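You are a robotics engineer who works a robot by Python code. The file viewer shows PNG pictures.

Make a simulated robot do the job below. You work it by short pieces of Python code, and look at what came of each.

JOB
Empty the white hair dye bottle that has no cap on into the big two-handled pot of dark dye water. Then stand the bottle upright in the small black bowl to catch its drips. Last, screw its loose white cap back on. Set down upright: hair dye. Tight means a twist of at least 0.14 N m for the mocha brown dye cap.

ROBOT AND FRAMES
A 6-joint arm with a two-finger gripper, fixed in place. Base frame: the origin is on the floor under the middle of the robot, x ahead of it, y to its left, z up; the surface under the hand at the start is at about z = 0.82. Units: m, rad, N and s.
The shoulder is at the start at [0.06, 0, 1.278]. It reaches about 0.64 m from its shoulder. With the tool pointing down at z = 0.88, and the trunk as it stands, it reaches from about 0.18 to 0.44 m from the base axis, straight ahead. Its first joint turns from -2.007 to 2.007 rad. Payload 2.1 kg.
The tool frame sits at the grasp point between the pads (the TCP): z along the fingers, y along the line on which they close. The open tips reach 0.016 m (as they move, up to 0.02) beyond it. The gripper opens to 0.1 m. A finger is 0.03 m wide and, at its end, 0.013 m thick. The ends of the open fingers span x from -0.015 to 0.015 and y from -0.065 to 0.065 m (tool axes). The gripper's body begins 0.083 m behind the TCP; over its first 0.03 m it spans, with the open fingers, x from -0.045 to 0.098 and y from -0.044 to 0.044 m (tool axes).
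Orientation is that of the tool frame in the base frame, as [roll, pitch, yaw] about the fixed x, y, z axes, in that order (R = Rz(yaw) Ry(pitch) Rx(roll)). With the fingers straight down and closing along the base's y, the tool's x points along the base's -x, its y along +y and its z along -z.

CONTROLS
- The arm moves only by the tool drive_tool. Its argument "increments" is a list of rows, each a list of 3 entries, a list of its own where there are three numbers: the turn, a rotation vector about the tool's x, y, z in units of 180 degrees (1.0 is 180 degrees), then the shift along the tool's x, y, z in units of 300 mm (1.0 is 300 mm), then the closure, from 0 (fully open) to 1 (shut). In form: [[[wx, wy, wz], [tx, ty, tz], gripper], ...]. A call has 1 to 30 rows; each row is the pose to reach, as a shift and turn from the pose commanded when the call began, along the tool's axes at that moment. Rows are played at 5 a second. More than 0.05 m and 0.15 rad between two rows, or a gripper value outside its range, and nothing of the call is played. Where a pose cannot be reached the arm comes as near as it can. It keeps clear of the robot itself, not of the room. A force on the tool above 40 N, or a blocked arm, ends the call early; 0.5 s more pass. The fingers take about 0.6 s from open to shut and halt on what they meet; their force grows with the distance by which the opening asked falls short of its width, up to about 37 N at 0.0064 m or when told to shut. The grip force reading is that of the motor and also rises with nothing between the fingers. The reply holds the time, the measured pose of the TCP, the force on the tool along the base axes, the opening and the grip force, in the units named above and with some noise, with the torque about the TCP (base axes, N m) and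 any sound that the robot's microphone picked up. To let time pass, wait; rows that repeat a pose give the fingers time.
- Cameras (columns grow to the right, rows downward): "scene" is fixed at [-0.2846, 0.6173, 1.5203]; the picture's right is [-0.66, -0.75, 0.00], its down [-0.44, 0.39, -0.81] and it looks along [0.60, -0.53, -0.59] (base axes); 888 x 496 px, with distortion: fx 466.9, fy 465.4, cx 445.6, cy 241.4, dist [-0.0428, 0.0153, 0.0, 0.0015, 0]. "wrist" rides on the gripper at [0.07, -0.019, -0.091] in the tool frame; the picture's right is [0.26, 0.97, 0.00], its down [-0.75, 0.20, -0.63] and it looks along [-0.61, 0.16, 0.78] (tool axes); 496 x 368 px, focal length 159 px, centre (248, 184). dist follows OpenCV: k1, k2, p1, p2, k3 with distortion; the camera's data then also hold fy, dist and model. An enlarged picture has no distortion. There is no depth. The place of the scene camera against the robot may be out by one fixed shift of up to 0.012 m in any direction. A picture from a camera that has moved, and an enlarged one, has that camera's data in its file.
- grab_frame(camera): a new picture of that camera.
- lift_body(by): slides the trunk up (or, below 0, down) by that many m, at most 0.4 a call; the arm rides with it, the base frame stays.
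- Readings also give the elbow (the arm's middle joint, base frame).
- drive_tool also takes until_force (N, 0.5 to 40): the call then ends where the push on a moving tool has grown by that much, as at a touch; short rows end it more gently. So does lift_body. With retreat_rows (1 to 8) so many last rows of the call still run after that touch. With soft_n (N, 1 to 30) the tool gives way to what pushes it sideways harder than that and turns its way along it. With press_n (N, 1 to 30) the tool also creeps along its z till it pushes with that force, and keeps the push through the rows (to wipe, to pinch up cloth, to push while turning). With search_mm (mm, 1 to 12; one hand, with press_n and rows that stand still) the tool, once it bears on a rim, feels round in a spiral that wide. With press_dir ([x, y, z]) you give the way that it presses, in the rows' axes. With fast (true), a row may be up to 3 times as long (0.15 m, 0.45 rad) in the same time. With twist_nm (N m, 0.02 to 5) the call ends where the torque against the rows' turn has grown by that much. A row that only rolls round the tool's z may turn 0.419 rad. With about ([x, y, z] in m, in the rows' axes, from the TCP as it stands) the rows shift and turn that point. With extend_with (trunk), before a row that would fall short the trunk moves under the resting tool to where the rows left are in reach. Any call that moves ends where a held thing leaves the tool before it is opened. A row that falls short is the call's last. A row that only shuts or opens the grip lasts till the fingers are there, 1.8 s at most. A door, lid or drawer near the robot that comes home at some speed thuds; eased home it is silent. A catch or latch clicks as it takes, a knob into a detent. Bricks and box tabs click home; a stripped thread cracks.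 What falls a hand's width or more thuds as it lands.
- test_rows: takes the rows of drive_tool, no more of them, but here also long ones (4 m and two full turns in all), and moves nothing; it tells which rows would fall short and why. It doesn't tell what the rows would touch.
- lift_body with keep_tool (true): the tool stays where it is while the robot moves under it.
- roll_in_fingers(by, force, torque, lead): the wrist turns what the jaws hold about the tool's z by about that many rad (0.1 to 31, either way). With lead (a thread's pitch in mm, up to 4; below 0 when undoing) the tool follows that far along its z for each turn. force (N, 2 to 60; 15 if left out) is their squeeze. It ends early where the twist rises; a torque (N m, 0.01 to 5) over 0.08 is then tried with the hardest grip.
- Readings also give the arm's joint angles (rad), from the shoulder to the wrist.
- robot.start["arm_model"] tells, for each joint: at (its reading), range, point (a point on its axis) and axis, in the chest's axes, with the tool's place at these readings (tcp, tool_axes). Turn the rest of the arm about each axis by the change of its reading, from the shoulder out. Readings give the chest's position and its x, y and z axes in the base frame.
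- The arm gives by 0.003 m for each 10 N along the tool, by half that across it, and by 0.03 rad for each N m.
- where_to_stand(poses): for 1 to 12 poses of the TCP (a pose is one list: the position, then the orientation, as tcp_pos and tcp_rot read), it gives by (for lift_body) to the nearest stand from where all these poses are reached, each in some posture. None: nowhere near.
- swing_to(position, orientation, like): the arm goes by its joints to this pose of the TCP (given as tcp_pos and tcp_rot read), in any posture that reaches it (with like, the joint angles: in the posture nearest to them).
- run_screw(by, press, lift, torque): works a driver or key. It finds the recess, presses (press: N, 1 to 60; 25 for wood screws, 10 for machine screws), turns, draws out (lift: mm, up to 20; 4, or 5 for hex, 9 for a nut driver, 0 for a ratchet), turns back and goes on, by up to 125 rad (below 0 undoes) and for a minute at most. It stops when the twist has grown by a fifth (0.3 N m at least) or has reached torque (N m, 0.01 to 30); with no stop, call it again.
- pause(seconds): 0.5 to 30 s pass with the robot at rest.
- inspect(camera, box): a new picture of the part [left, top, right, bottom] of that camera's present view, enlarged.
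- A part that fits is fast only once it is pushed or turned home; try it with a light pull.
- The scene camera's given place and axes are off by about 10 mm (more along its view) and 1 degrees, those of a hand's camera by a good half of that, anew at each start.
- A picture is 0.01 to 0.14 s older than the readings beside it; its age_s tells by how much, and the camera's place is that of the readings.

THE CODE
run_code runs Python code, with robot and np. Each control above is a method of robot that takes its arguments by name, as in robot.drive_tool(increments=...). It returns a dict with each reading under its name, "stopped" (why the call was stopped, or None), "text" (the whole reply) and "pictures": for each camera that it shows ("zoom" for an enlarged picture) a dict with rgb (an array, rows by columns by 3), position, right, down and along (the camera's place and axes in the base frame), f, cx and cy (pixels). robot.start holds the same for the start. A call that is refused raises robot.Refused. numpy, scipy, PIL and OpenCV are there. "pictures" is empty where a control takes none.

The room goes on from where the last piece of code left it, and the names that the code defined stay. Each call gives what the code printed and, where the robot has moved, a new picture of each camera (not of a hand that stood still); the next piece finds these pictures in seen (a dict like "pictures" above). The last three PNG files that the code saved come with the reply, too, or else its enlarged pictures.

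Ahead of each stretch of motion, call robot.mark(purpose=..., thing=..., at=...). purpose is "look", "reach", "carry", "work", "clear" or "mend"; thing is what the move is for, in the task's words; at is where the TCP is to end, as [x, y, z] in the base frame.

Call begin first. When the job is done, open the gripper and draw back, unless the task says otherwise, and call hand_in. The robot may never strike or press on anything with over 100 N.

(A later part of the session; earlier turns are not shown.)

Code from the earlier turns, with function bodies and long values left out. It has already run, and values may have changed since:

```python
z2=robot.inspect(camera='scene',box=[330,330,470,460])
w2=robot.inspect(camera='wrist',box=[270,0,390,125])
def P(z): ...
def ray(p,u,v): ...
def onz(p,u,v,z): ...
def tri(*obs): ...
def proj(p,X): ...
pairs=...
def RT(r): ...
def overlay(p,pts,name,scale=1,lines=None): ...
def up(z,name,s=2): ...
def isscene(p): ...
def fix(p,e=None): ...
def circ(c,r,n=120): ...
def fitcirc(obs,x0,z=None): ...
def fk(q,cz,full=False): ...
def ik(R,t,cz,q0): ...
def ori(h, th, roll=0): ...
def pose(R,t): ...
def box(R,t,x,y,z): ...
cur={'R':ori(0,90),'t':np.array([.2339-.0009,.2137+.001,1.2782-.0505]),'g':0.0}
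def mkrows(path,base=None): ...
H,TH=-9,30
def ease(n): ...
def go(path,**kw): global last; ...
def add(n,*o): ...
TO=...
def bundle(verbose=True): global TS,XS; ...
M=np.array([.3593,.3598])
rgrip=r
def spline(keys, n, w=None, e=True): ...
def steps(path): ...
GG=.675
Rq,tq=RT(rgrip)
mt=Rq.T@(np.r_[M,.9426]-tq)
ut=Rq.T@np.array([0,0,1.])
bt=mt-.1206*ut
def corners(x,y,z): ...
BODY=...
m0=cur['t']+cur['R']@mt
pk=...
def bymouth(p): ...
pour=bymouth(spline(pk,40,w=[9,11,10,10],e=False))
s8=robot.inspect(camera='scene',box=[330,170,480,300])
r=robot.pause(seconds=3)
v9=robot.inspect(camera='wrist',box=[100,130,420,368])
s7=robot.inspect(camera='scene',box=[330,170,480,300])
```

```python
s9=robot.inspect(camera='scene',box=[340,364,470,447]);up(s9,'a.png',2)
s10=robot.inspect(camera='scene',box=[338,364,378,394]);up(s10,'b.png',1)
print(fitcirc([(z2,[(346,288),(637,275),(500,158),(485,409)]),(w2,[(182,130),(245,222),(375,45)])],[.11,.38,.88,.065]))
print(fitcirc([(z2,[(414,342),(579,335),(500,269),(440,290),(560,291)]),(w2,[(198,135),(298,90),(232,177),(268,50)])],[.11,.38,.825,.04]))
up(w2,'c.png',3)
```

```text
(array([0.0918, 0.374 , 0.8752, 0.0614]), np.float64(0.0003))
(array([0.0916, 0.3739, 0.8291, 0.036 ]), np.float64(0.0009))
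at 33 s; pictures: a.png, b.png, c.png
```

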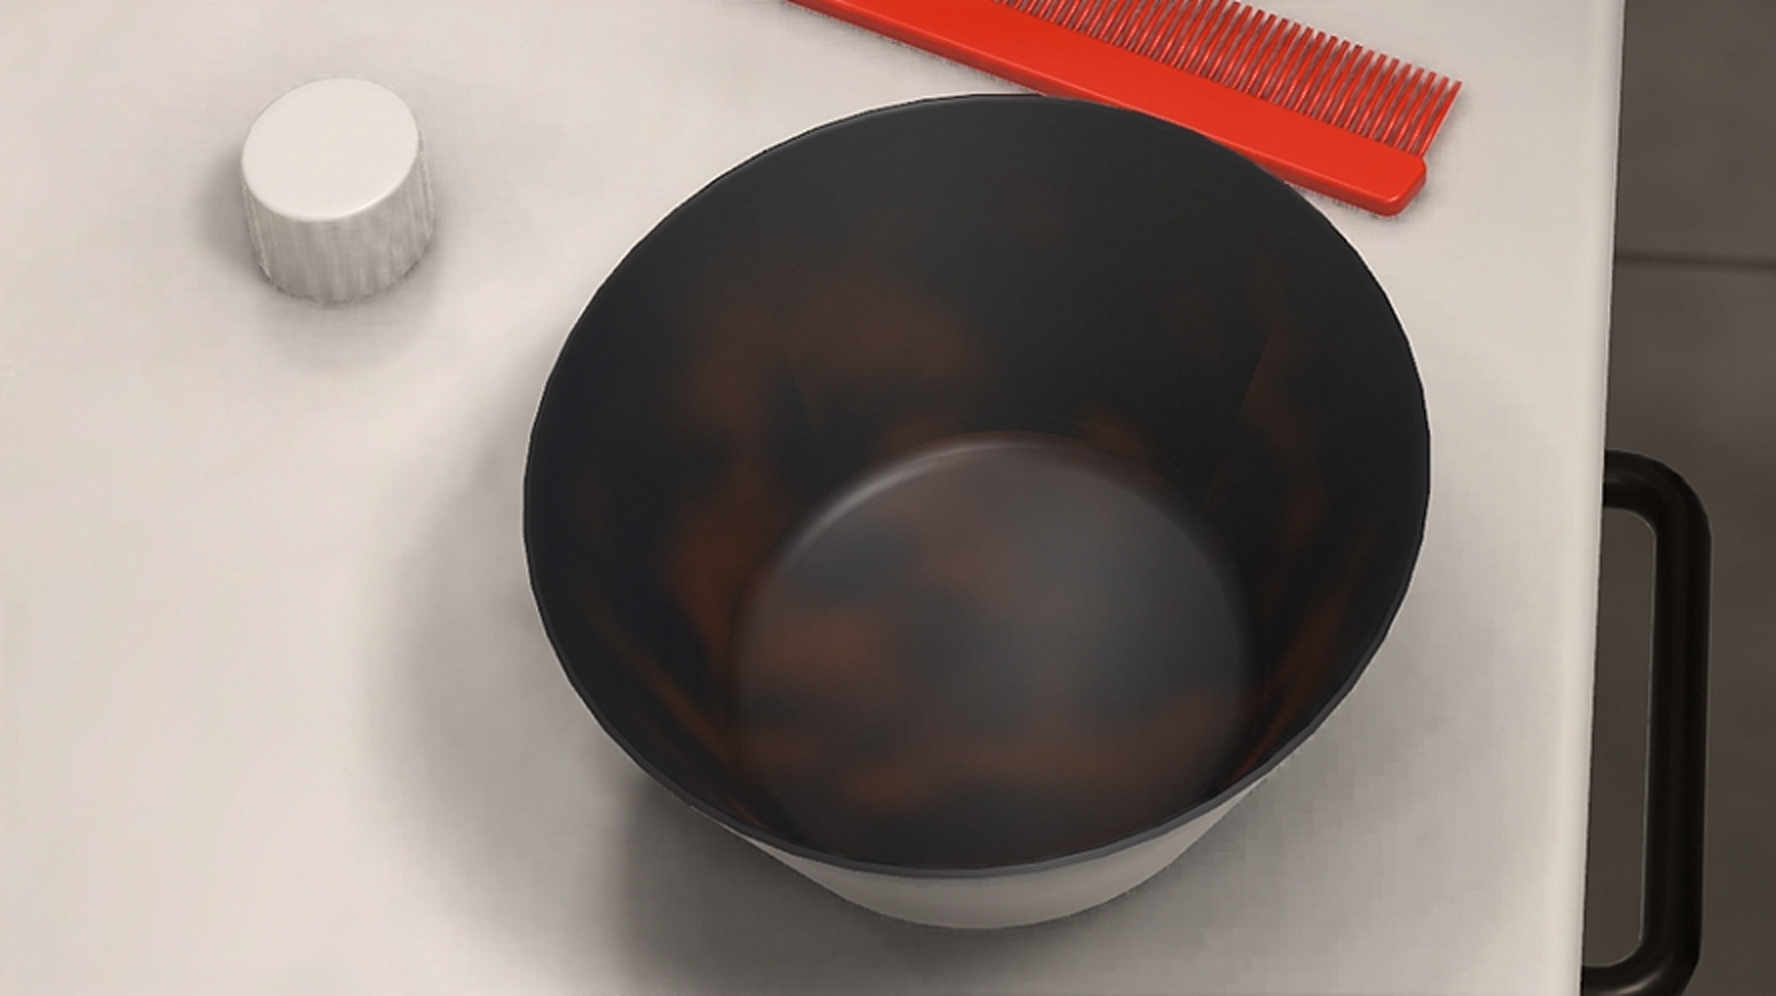

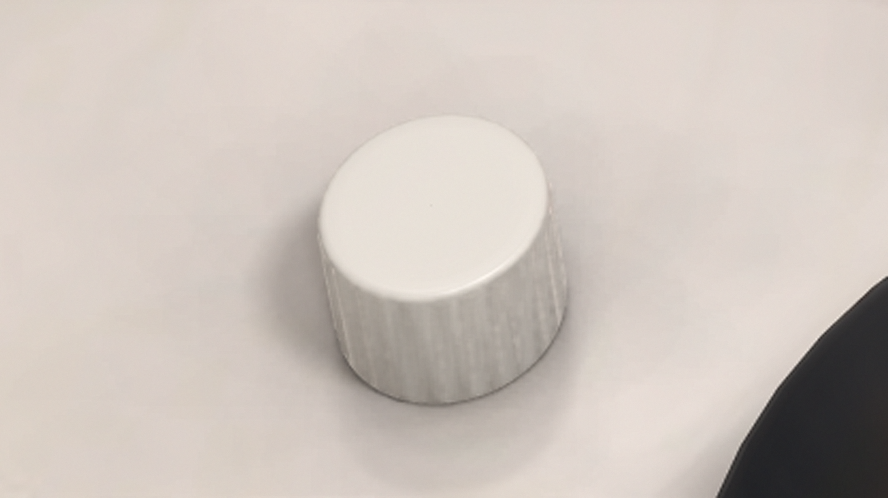

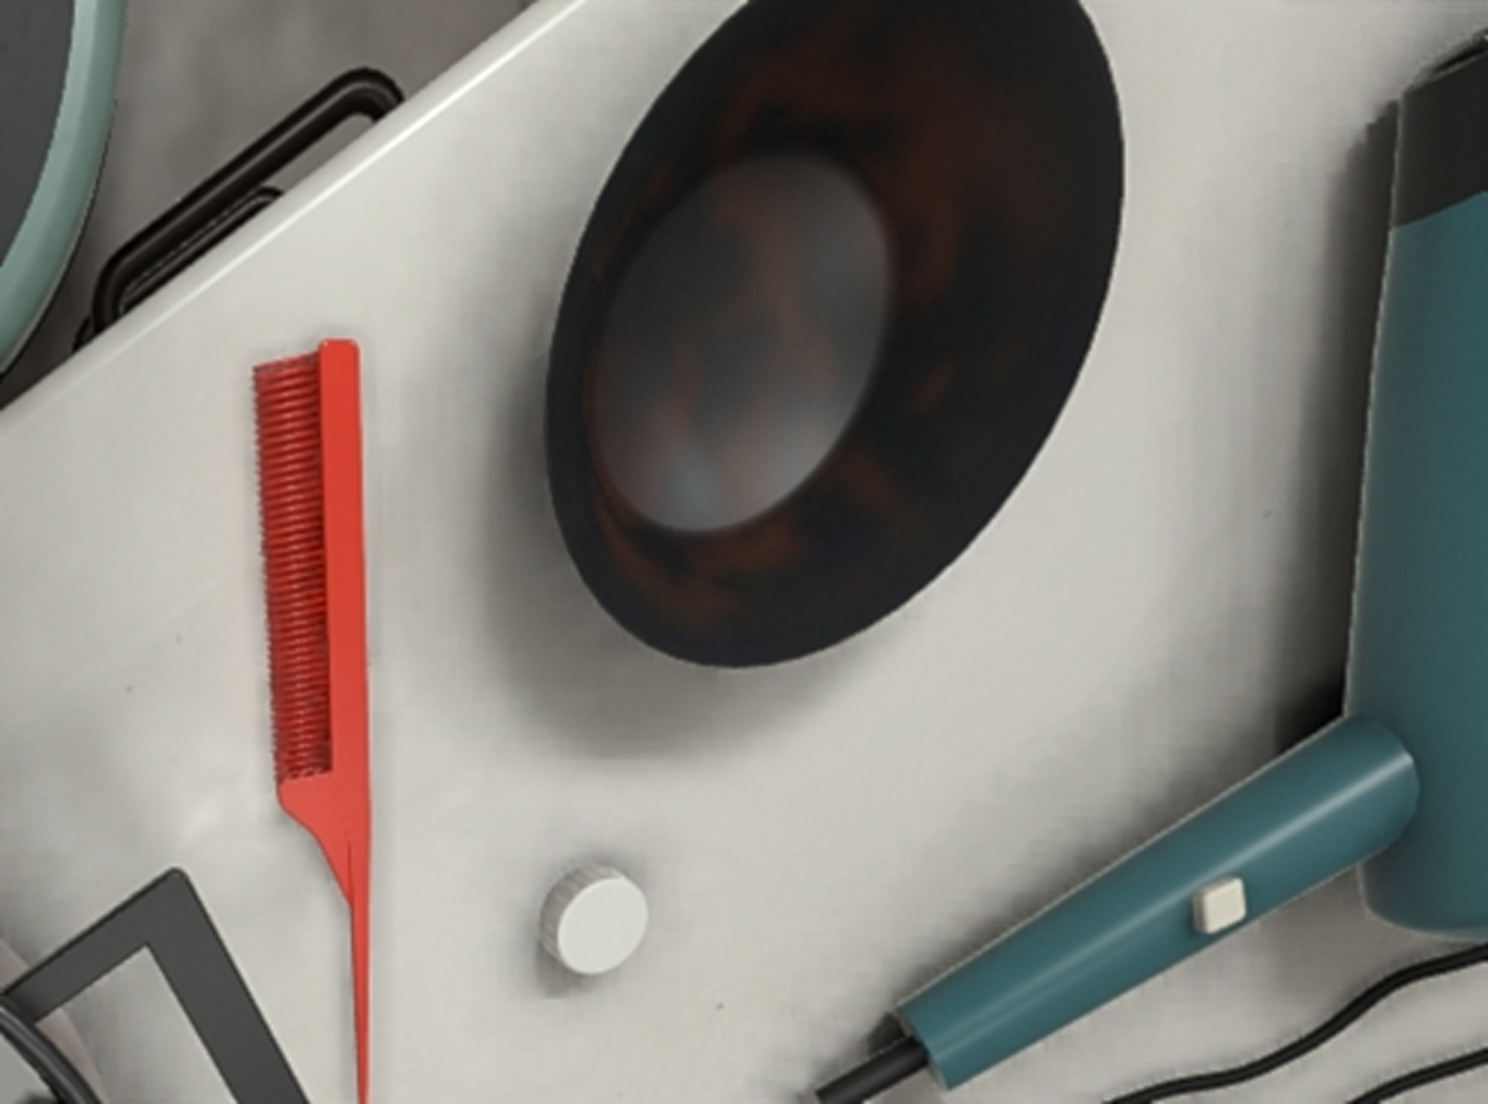

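```python
BW=np.array([.0917,.374]);HP=55;Rp=ori(HP,TH)
TP=np.r_[BW,.825]-Rp@bt;print(TP)
back=bymouth(spline(pk[::-1],26,w=[48,42,41,55],e=False))
print(steps(back))
a=back[-1][1]
carry=spline([[-15,TH,0,*a,GG],[12,TH,0,.275,.305,1.04,GG],[43,TH,0,.14,.372,1.01,GG],[HP,TH,0,TP[0],TP[1],.962,GG],[HP,TH,0,TP[0],TP[1],TP[2]+.008,GG]],24)
t=robot.test_rows(increments=mkrows(back[1::2]+carry[1::2]+[(Rp,TP-[0,0,.004],GG)]))['text'];print(t)
if t=='every row is in reach':
    robot.mark(purpose='carry',thing='hair dye bottle into the small black bowl',at=TP.tolist())
    r=go(back)
    print(steps(carry))
    r=go(carry)
    v10=robot.inspect(camera='wrist',box=[100,55,410,285]);s11=robot.inspect(camera='scene',box=[340,320,520,450])
    up(v10,'a.png');R,t=RT(r)
    overlay(fix(s11),[t+R@mt],'b.png',2,[circ(t+R@bt,.021),circ([*BW,.825],.034)])
```

```text
[0.09313475 0.37542556 0.89049625]
(np.float64(0.008), 0.1263672882920442)
every row is in reach
time: 38.8
tcp_pos: [0.3771, 0.1752, 1.0418]
tcp_rot: [3.134, 1.053, 2.873]
wrist_force: [0.4, 0.1, -0.6]
torque: [-0.03, -0.05, -0.04]
width: 0.0387
finger_force: 30.2
joint angles: [-1.038, 0.234, 0.0, 1.962, -1.264, 1.072, 2.051]
elbow: [0.1005, 0.0713, 1.2432]
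joints allow a turn about the tool's z of: [0.873, -5.061]
trunk travel left (down, up): [-0.673, 0.317]
chest position: [0.0, 0.0004, 1.0395]
chest axes: [[1.0, 0.0, 0.0], [0.0, 1.0, -0.0002], [0.0, 0.0002, 1.0]]
err mm [-0.9  0.2 -0.2] deg [ 0.12 -0.38 -0.01]
(np.float64(0.028), 0.10023796261655205)
time: 44.0
tcp_pos: [0.0928, 0.3746, 0.8962]
tcp_rot: [3.139, 1.046, -2.18]
wrist_force: [0.5, 0.2, -0.6]
torque: [0.0, -0.01, -0.02]
width: 0.0387
finger_force: 30.7
joint angles: [-1.902, 0.637, 0.0, 2.264, -2.066, 0.918, 2.899]
elbow: [0.0074, 0.1457, 1.1958]
joints allow a turn about the tool's z of: [0.0, -5.76]
trunk travel left (down, up): [-0.673, 0.317]
chest position: [-0.0001, 0.0005, 1.0395]
chest axes: [[1.0, 0.0, 0.0001], [0.0, 1.0, -0.0003], [-0.0001, 0.0003, 1.0]]
err mm [-0.3 -0.8 -2.3] deg [-0.01  0.1   0.22]
at 44 s; pictures: scene, wrist, a.png, b.png
```

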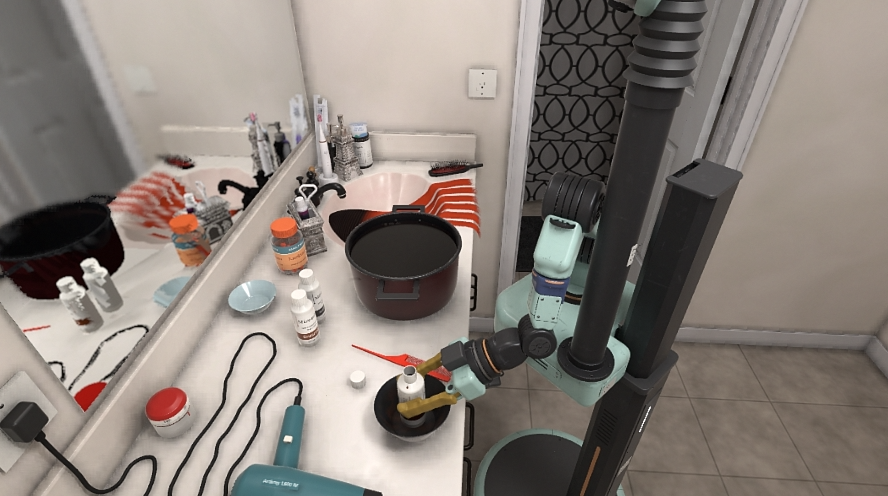

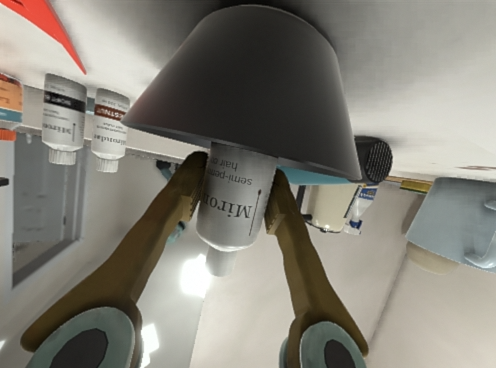

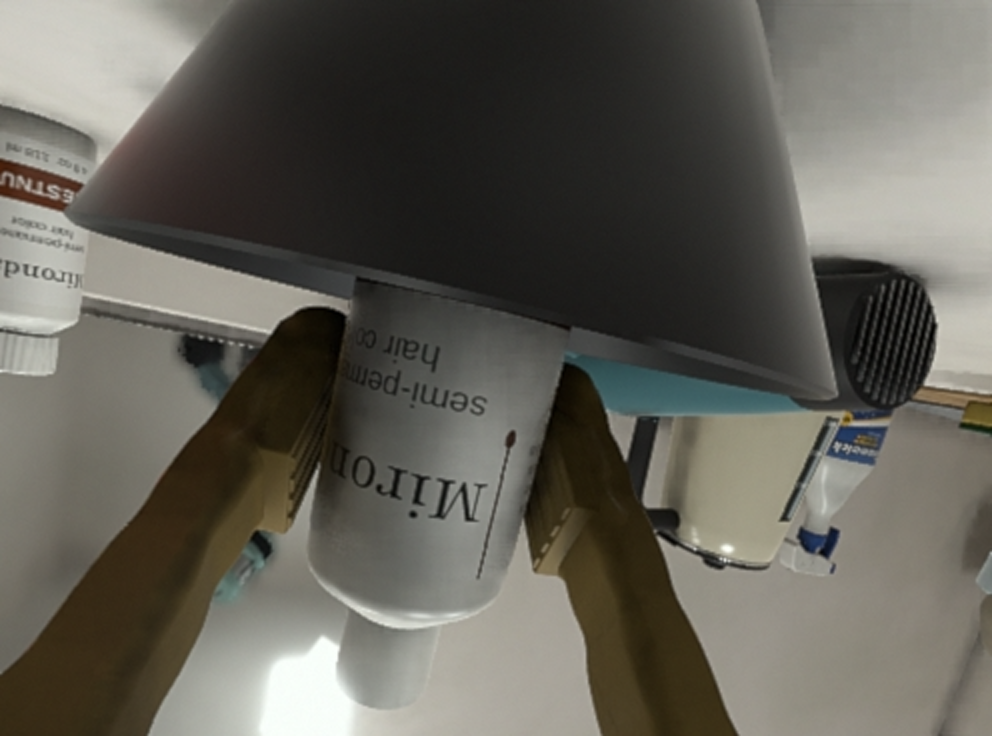

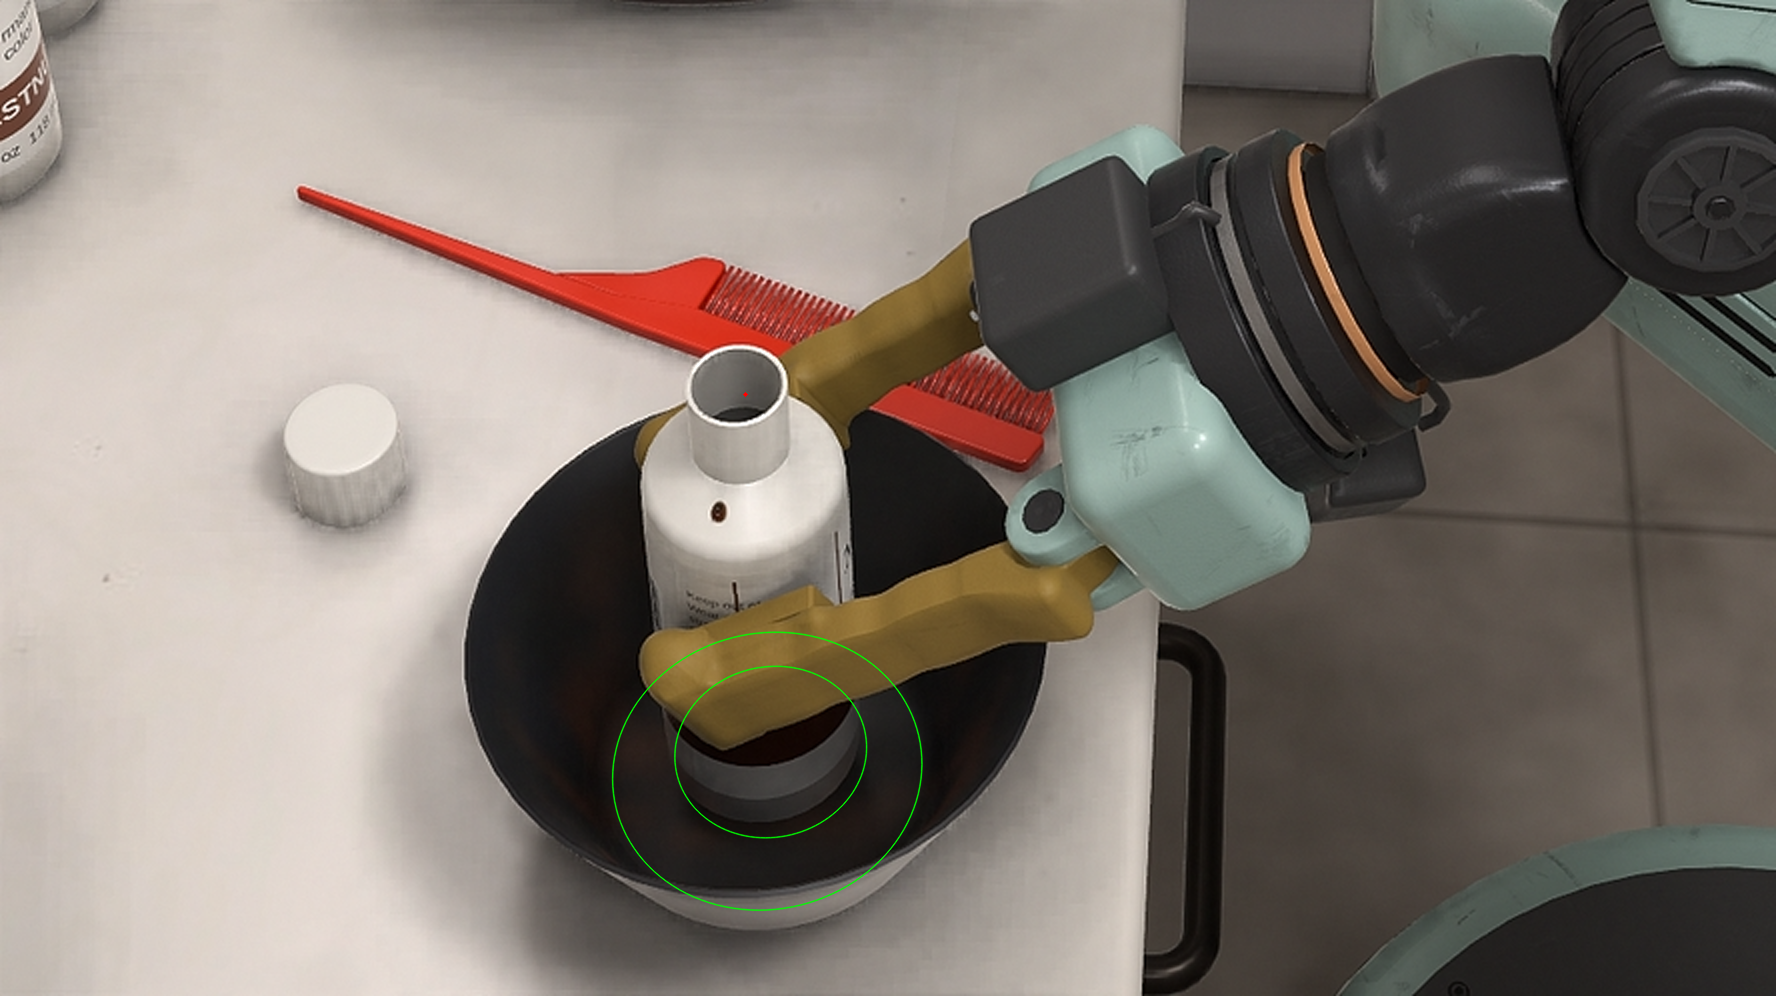

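```python
r11=r;a=cur['t'].copy()
r=go([(Rp,a-[0,0,.001*i],GG) for i in range(1,13)],until_force=2.5);rplace=r
s12=robot.inspect(camera='scene',box=[365,345,495,440]);up(s12,'a.png',2)
v12=robot.inspect(camera='wrist',box=[165,175,315,286]);up(v12,'b.png',2)
```

```text
time: 46.2
tcp_pos: [0.0924, 0.3763, 0.8917]
tcp_rot: [3.139, 1.046, -2.18]
wrist_force: [-0.3, 0.9, 1.3]
torque: [0.03, 0.01, -0.01]
width: 0.0387
finger_force: 30.2
joint angles: [-1.906, 0.665, 0.0, 2.251, -2.075, 0.927, 2.916]
elbow: [0.008, 0.1518, 1.1888]
joints allow a turn about the tool's z of: [0.0, -5.934]
trunk travel left (down, up): [-0.673, 0.317]
chest position: [-0.0001, 0.0004, 1.0395]
chest axes: [[1.0, 0.0, 0.0001], [0.0, 1.0, -0.0002], [-0.0001, 0.0002, 1.0]]
stopped in row 9: the force on the tool changed by as much as was asked; the commanded pose now lies on the row's line, as far along as the tool got
err mm [-0.7  0.9  5.2] deg [-0.01  0.1   0.22]
at 46 s; pictures: scene, wrist, a.png, b.png
```

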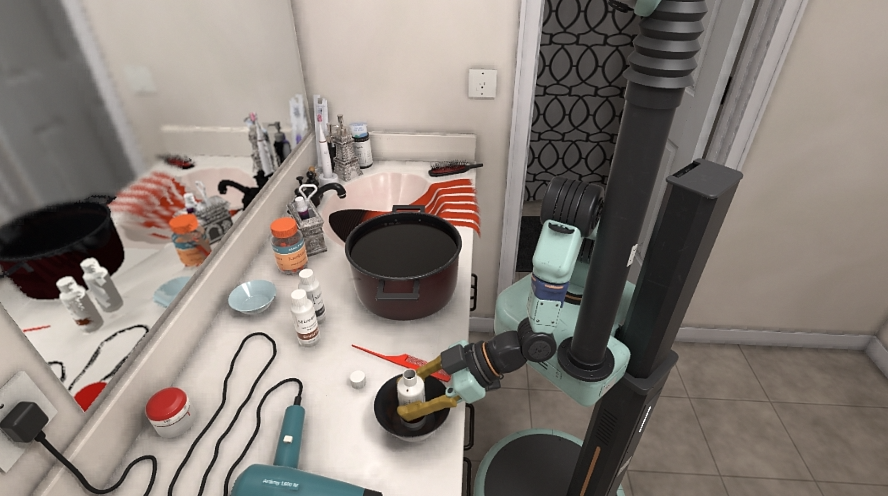

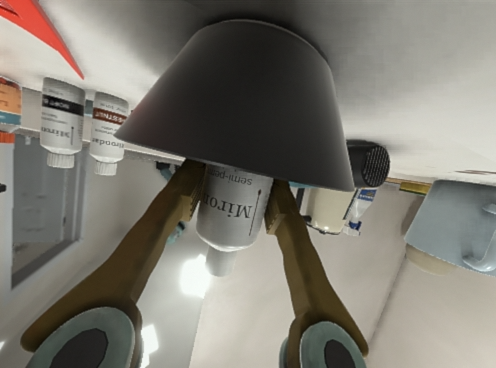

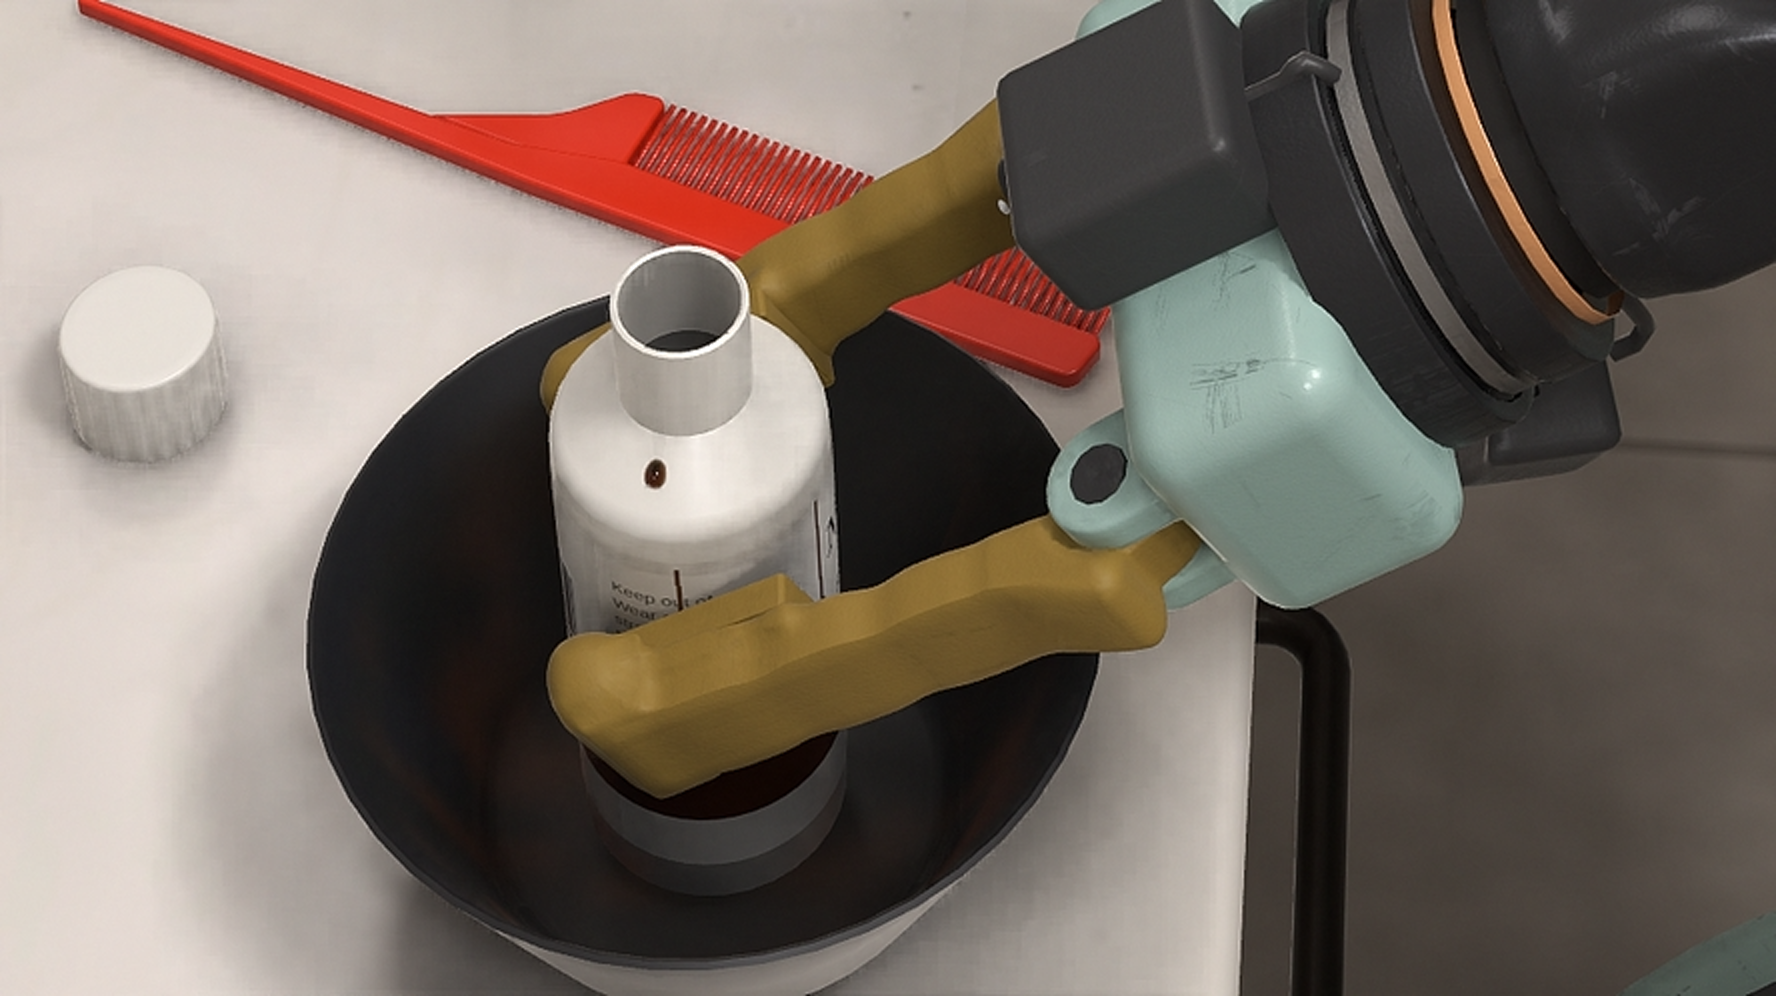

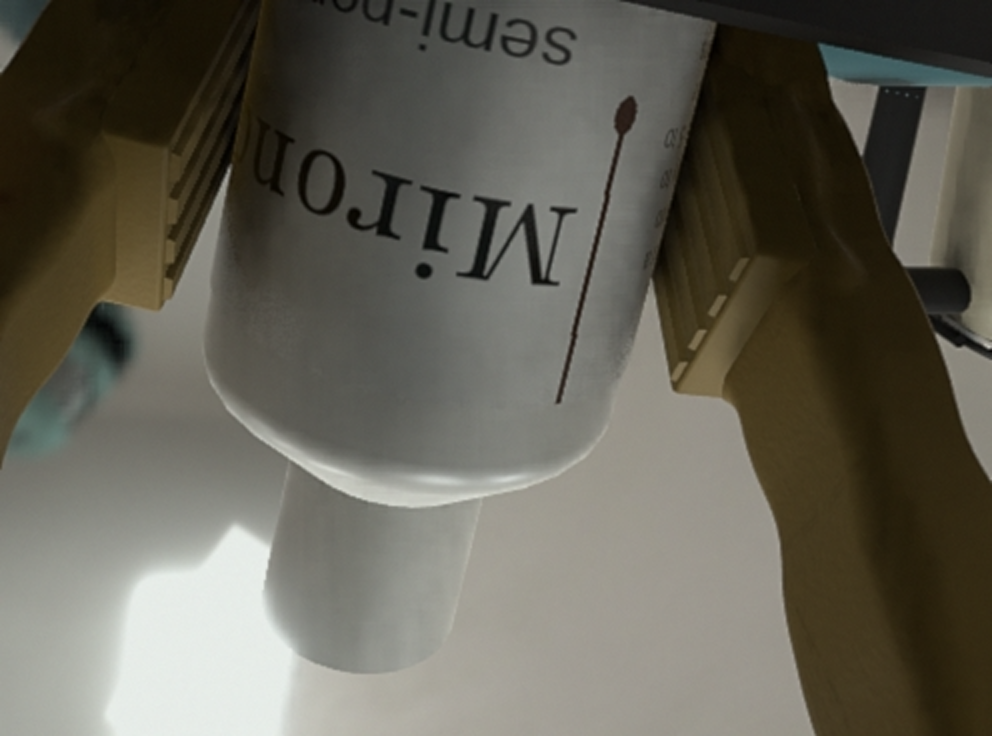

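```python
cur.update(R=Rp,t=np.array([TP[0],TP[1],.8917]))
a=cur['t'].copy();CAP=np.array([.218,.4015]);HC,TC=68.5,85;Rc=ori(HC,TC)
GC=np.r_[CAP,.8325]-.0115*Rc[:,2];print(GC)
PC=GC+[0,0,.045]
out=spline([[HP,TH,0,*a,.38],[HP,34,0,*(a+[-.006,-.010,.05]),.38],[HP,44,0,*(a+[.008,-.016,.095]),.38],[61,66,0,.16,.385,.985,.45],[HC,TC,0,PC[0]-.003,PC[1]-.002,.925,.52],[HC,TC,0,*PC,.52]],26)
q=np.array(r['joint angles']);qs=[]
for R,t,g in out+[(Rc,GC,0)]:
    q,e=ik(R,t,1.0395,q);qs.append(np.r_[q,e])
qs=np.array(qs);print(qs[::3].round(2),qs[-1].round(2),np.abs(np.diff(qs,axis=0)).max(0).round(2))
path=[(Rp,a,.38)]+out
t=robot.test_rows(increments=mkrows(path+[(Rc,GC,.52)]))['text'];print(steps(path),t)
if t=='every row is in reach':
    robot.mark(purpose='clear',thing='hair dye bottle',at=out[10][1].tolist())
    r=go([(Rp,a,.38)])
    s13=robot.inspect(camera='scene',box=[365,345,495,440]);ropen=r
    robot.mark(purpose='reach',thing='loose white cap',at=GC.tolist())
    r=go(out);r14=r
    s14=robot.inspect(camera='scene',box=[315,325,465,440]);up(s14,'a.png',2)
    v14=robot.inspect(camera='wrist',box=[190,85,320,181]);overlay(fix(v14),[],'b.png',2,[circ([*CAP,.8426],.0133),circ([*CAP,.822],.0135)])
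```

```text
[0.21763266 0.40056745 0.84395624]
[[-1.9   0.66  0.    2.26 -2.07  0.93  2.92  0.  ]
 [-1.92  0.53  0.    2.29 -1.97  0.86  2.78  0.  ]
 [-1.88  0.28  0.    2.25 -1.66  0.7   2.35  0.  ]
 [-1.72  0.16  0.    2.08 -1.03  0.57  1.56  0.  ]
 [-1.5   0.27  0.    1.79 -0.41  0.63  0.76  0.  ]
 [-1.33  0.5   0.    1.37 -0.1   0.95  0.28  0.  ]
 [-1.22  0.88  0.    0.77 -0.01  1.35  0.05  0.  ]
 [-1.2   1.07  0.    0.56 -0.    1.42  0.    0.  ]
 [-1.19  1.09  0.    0.66  0.    1.31 -0.    0.  ]] [-1.19  1.14  0.    0.77  0.    1.14 -0.    0.  ] [0.08 0.14 0.   0.2  0.22 0.17 0.29 0.  ]
(np.float64(0.018), 0.08409007888636667) every row is in reach
time: 46.9
tcp_pos: [0.0923, 0.3765, 0.8915]
tcp_rot: [3.139, 1.046, -2.18]
wrist_force: [0.1, -0.3, -0.1]
mean force: [-0.19, -0.33, 0.46]
torque: [0.0, -0.02, 0.02]
width: 0.0624
finger_force: 0.1
joint angles: [-1.906, 0.667, 0.0, 2.25, -2.073, 0.927, 2.915]
elbow: [0.008, 0.1518, 1.1888]
joints allow a turn about the tool's z of: [0.0, -5.934]
trunk travel left (down, up): [-0.673, 0.317]
chest position: [-0.0001, 0.0005, 1.0395]
chest axes: [[1.0, 0.0, 0.0001], [0.0, 1.0, -0.0003], [-0.0001, 0.0003, 1.0]]
err mm [-0.8  1.1 -0.2] deg [-0.01  0.1   0.22]
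time: 52.7
tcp_pos: [0.2173, 0.4011, 0.8893]
tcp_rot: [-3.139, 0.085, -1.945]
wrist_force: [-0.5, 0.9, -1.1]
torque: [-0.04, 0.03, 0.0]
width: 0.0472
finger_force: 0.0
joint angles: [-1.197, 1.089, 0.0, 0.649, -0.002, 1.316, 0.002]
elbow: [0.1368, 0.1921, 1.1134]
joints allow a turn about the tool's z of: [2.967, -2.967]
trunk travel left (down, up): [-0.673, 0.317]
chest position: [0.0, 0.0005, 1.0395]
chest axes: [[1.0, 0.0, 0.0], [0.0, 1.0, -0.0003], [0.0, 0.0003, 1.0]]
err mm [-0.3  0.5  0.3] deg [-0.18 -0.09  0.05]
at 53 s; pictures: scene, wrist, a.png, b.png
```

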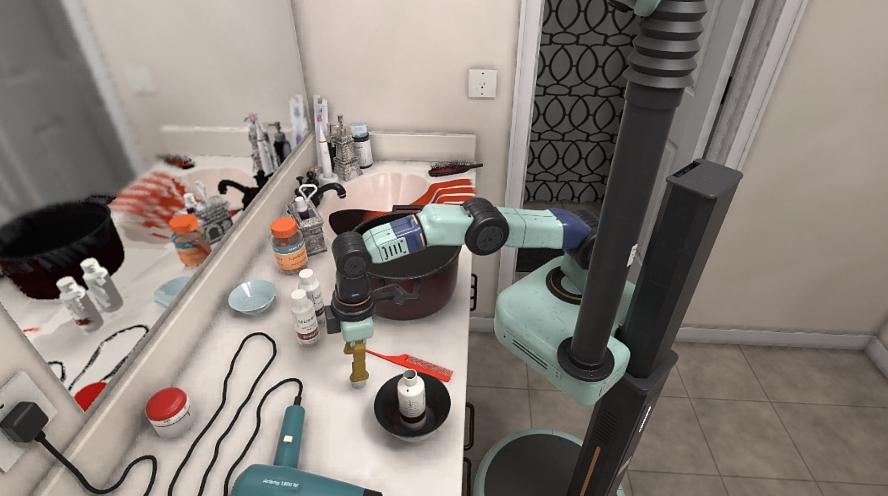

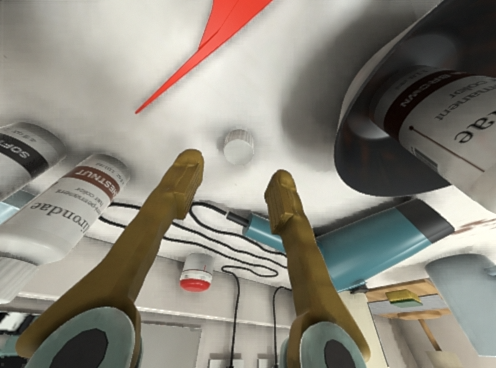

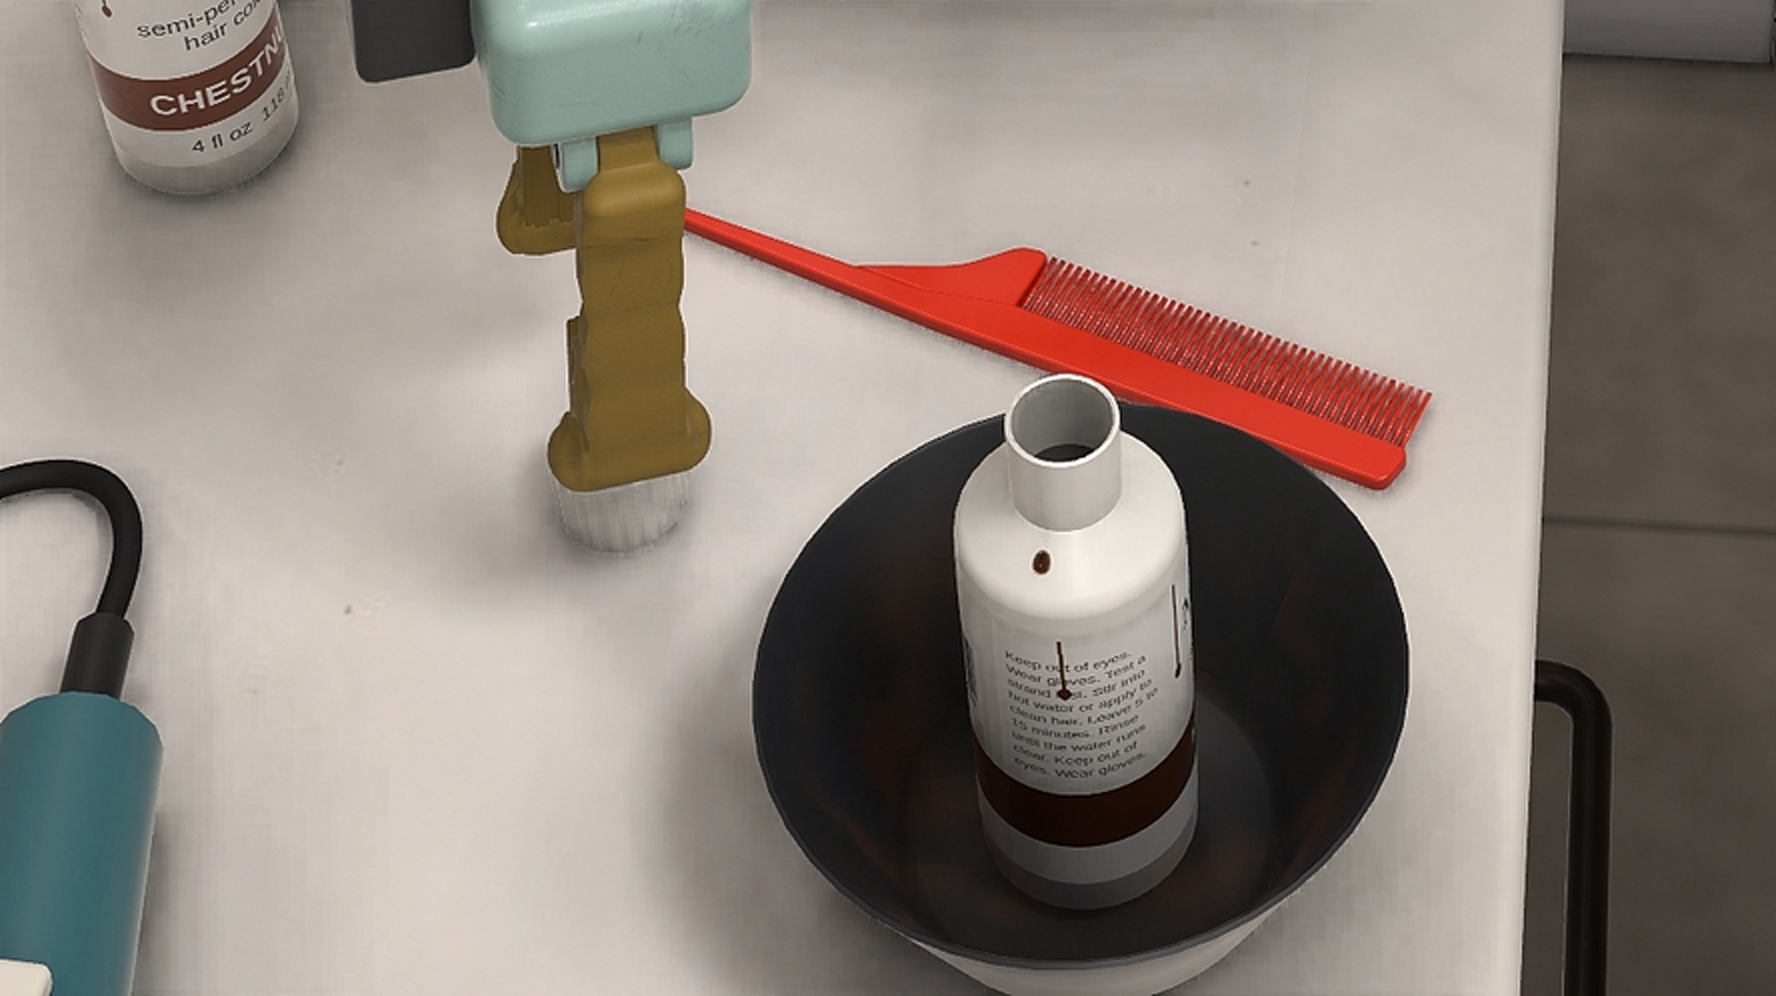

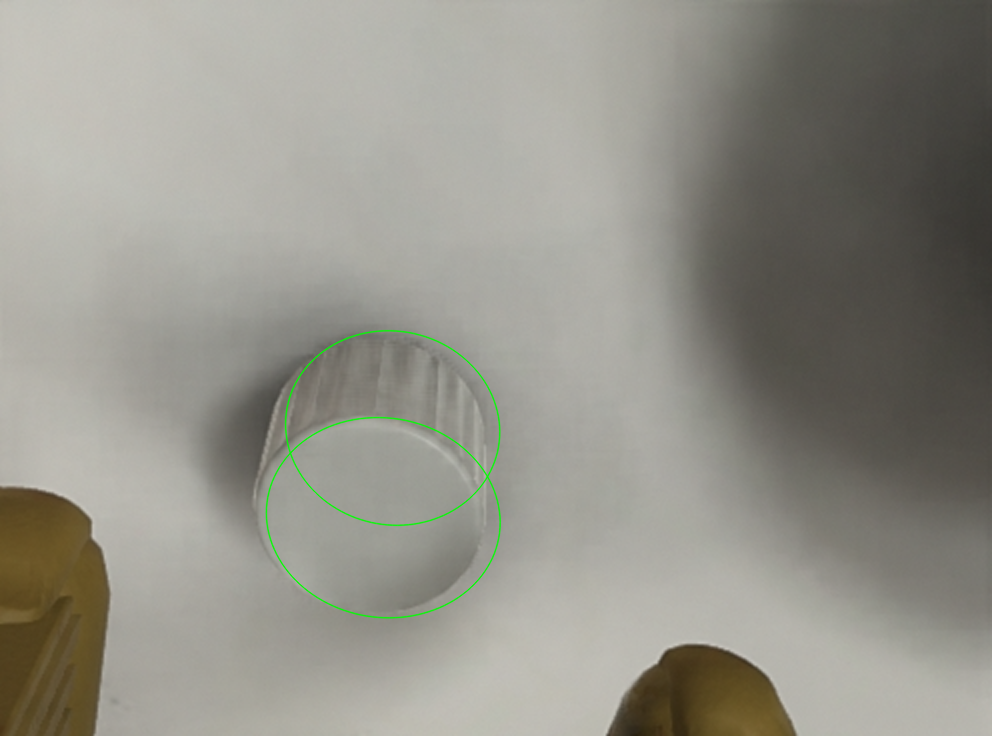

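```python
v15=robot.inspect(camera='wrist',box=[356,90,496,215]);up(v15,'a.png')
v16=robot.inspect(camera='wrist',box=[110,80,190,140]);up(v16,'b.png')
up(s13,'c.png')
```

```text
at 53 s; pictures: a.png, b.png, c.png
```

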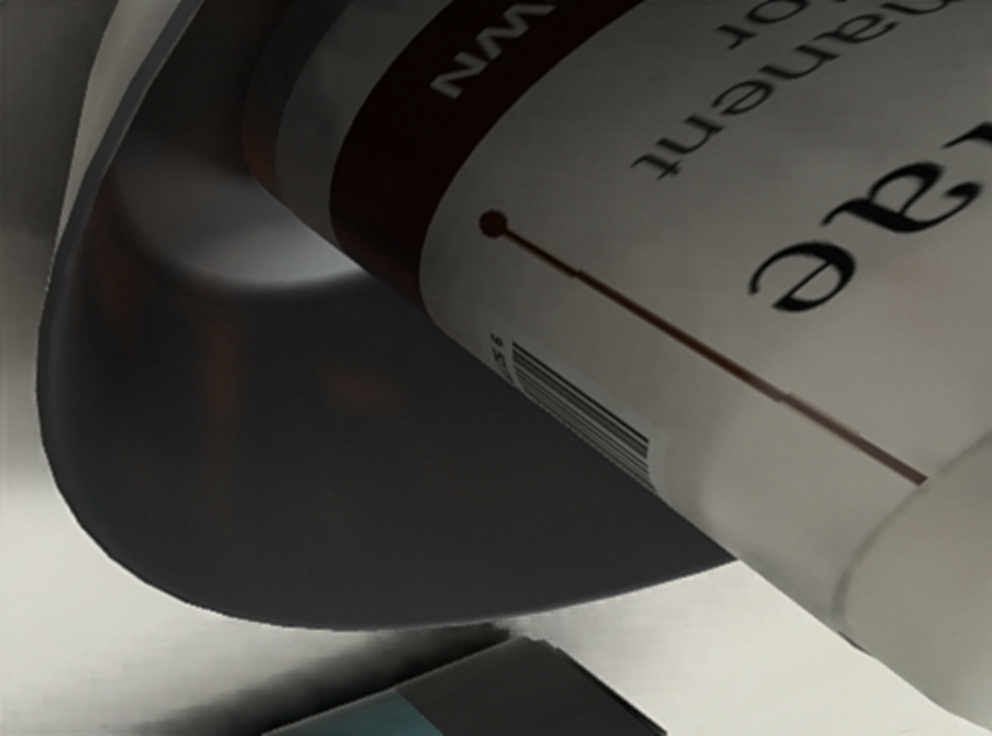

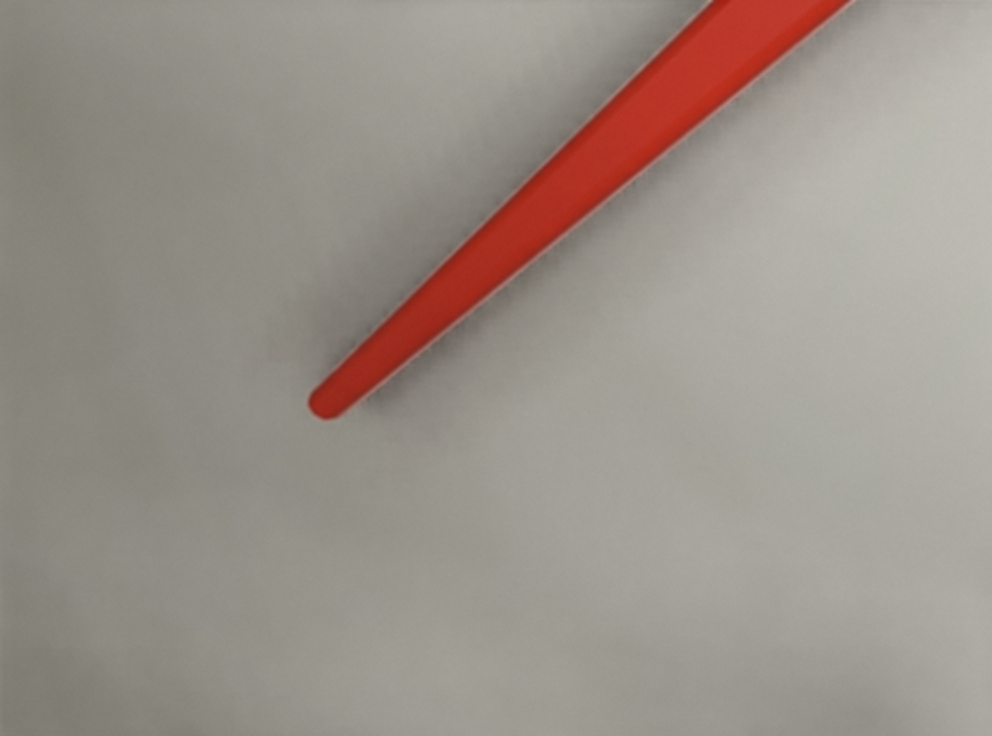

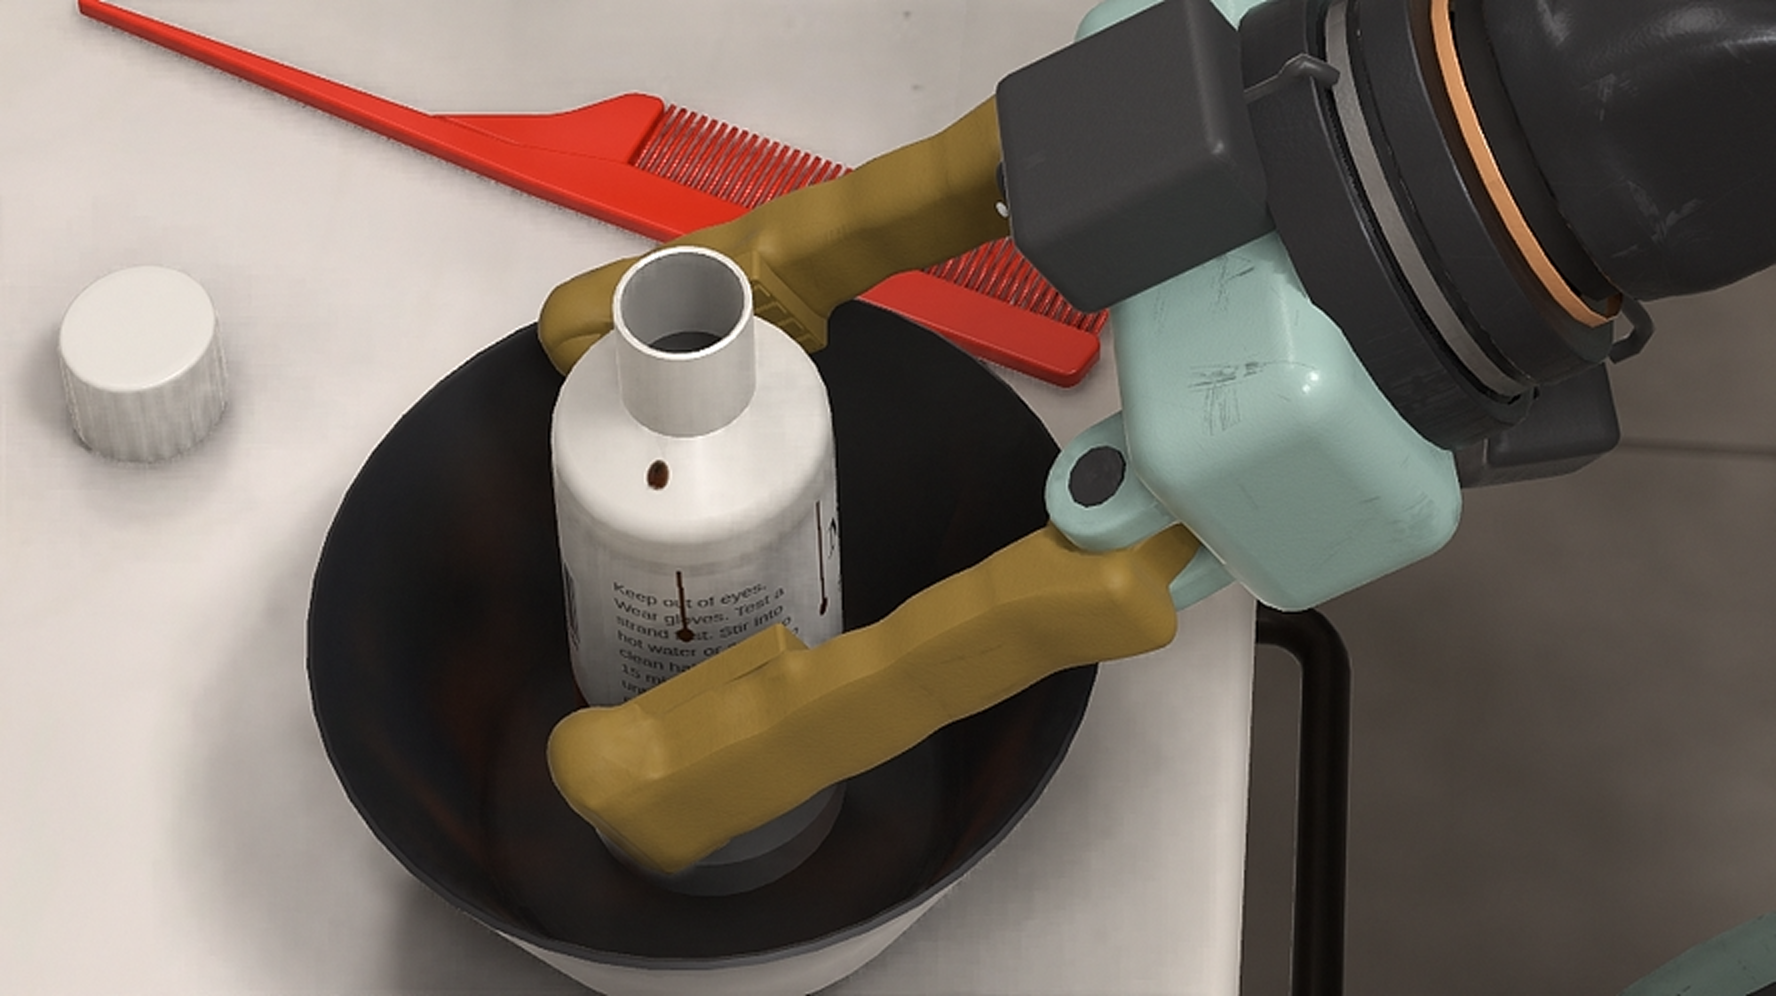

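```python
pairs['cap']=((P(z2),285,174),(P(w2),600/3,925/3),(P(v14),371/2,515/2))
add('combtip',(v16,320/2,409/2))
Ra,ta=RT(rplace);Rb,tb=RT(r11);Ro,to=RT(ropen)
TO+=[('piv',-1,1,P(s12),1098/2,473/2,Ra,ta),('piv',-1,1,P(s11),1044/2,511/2,Rb,tb),('piv',-1,1,P(s13),1096/2,476/2,Ro,to)]
# mouth while still in the hand, seen by both cameras
add('mouth2',(s12,681/2,301/2),(v12,358/2,611/2))
add('line2',(s12,815/2,501/2),(v12,558/2,404/2))
E=bundle(False)
for n in ('cap','combtip','mouth','mouth2','line2','lineM','chestnut'): print(n,XS[n].round(4),[(proj(fix(p),XS[n])-[u,v]).round(1).tolist() for p,u,v in pairs[n]])
print('mouth by kinematics',ta+Ra@(Rq.T@(XS['mouth']-tq)))
ZM=XS['mouth'][2]+.004
print('mouth now',onz(fix(s14),1062/2,420/2,ZM))
R14,t14=RT(r14);print('cap in tool',R14.T@(XS['cap']-t14))
CAP=XS['cap'][:2];ZT=XS['cap'][2]-.0205
overlay(fix(v14),[],'a.png',2,[circ(XS['cap'],.013),circ([*CAP,ZT],.0135)])
MB=onz(fix(s14),1062/2,420/2,ZM)
Ls=[circ(MB,.01),circ(MB-[0,0,.0177],.01),circ(MB-[0,0,.03],.021),circ(MB-[0,0,.1],.021),circ(XS['cap'],.013),circ([*CAP,ZT],.0135)]
for s in(1,-1): Ls.append([t14+R14@np.array(q) for q in [(.015,s*.036,.017),(-.015,s*.036,.017),(-.015,s*.023,.017),(.015,s*.023,.017),(.015,s*.036,.017)]])
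overlay(fix(s14),[],'b.png',2,Ls);overlay(fix(v15),[],'c.png',2,Ls[:4])
```

```text
cost 26.706026922217195 200
[-0.0102  0.0078 -0.0084  0.0085 -0.0072 -0.0054  0.0079 -0.0061  0.0119 -0.0027 -0.0013  0.0002  0.0106  0.0435 -0.0213  0.0129  0.0323 -0.0749  0.0105
  0.0264 -0.0229]
[0.0015 0.0018 0.001  0.002  0.0019 0.0013 0.0003 0.0007 0.0005 0.0019 0.0015 0.0013 0.0002 0.0004 0.0007 0.0006 0.0005 0.0006 0.0003 0.0004 0.0008]
cap [0.2195 0.4014 0.8395] [[0.8, 0.5], [-0.7, 0.9], [0.1, 0.2]]
combtip [0.3032 0.3644 0.8236] [[-0.4, -1.5], [-0.0, 0.0], [0.1, -0.0]]
mouth [0.3597 0.36   0.9421] [[0.1, -0.6], [0.6, 0.1], [-0.2, -0.3]]
mouth2 [0.0915 0.3762 0.9464] [[-0.2, 0.6], [-0.2, 0.1]]
line2 [0.0719 0.368  0.9109] [[-0.0, 3.2], [-0.4, 0.2]]
lineM [0.3437 0.3742 0.9073] [[0.3, -0.3], [0.1, -0.0]]
chestnut [0.3703 0.4196 0.9447] [[0.3, -0.3], [0.2, 0.1]]
mouth by kinematics [0.09125018 0.37543203 0.94629633]
mouth now [0.09151753 0.37580043 0.94609092]
cap in tool [ 0.00311094 -0.00177292  0.04970183]
at 53 s; pictures: a.png, b.png, c.png
```

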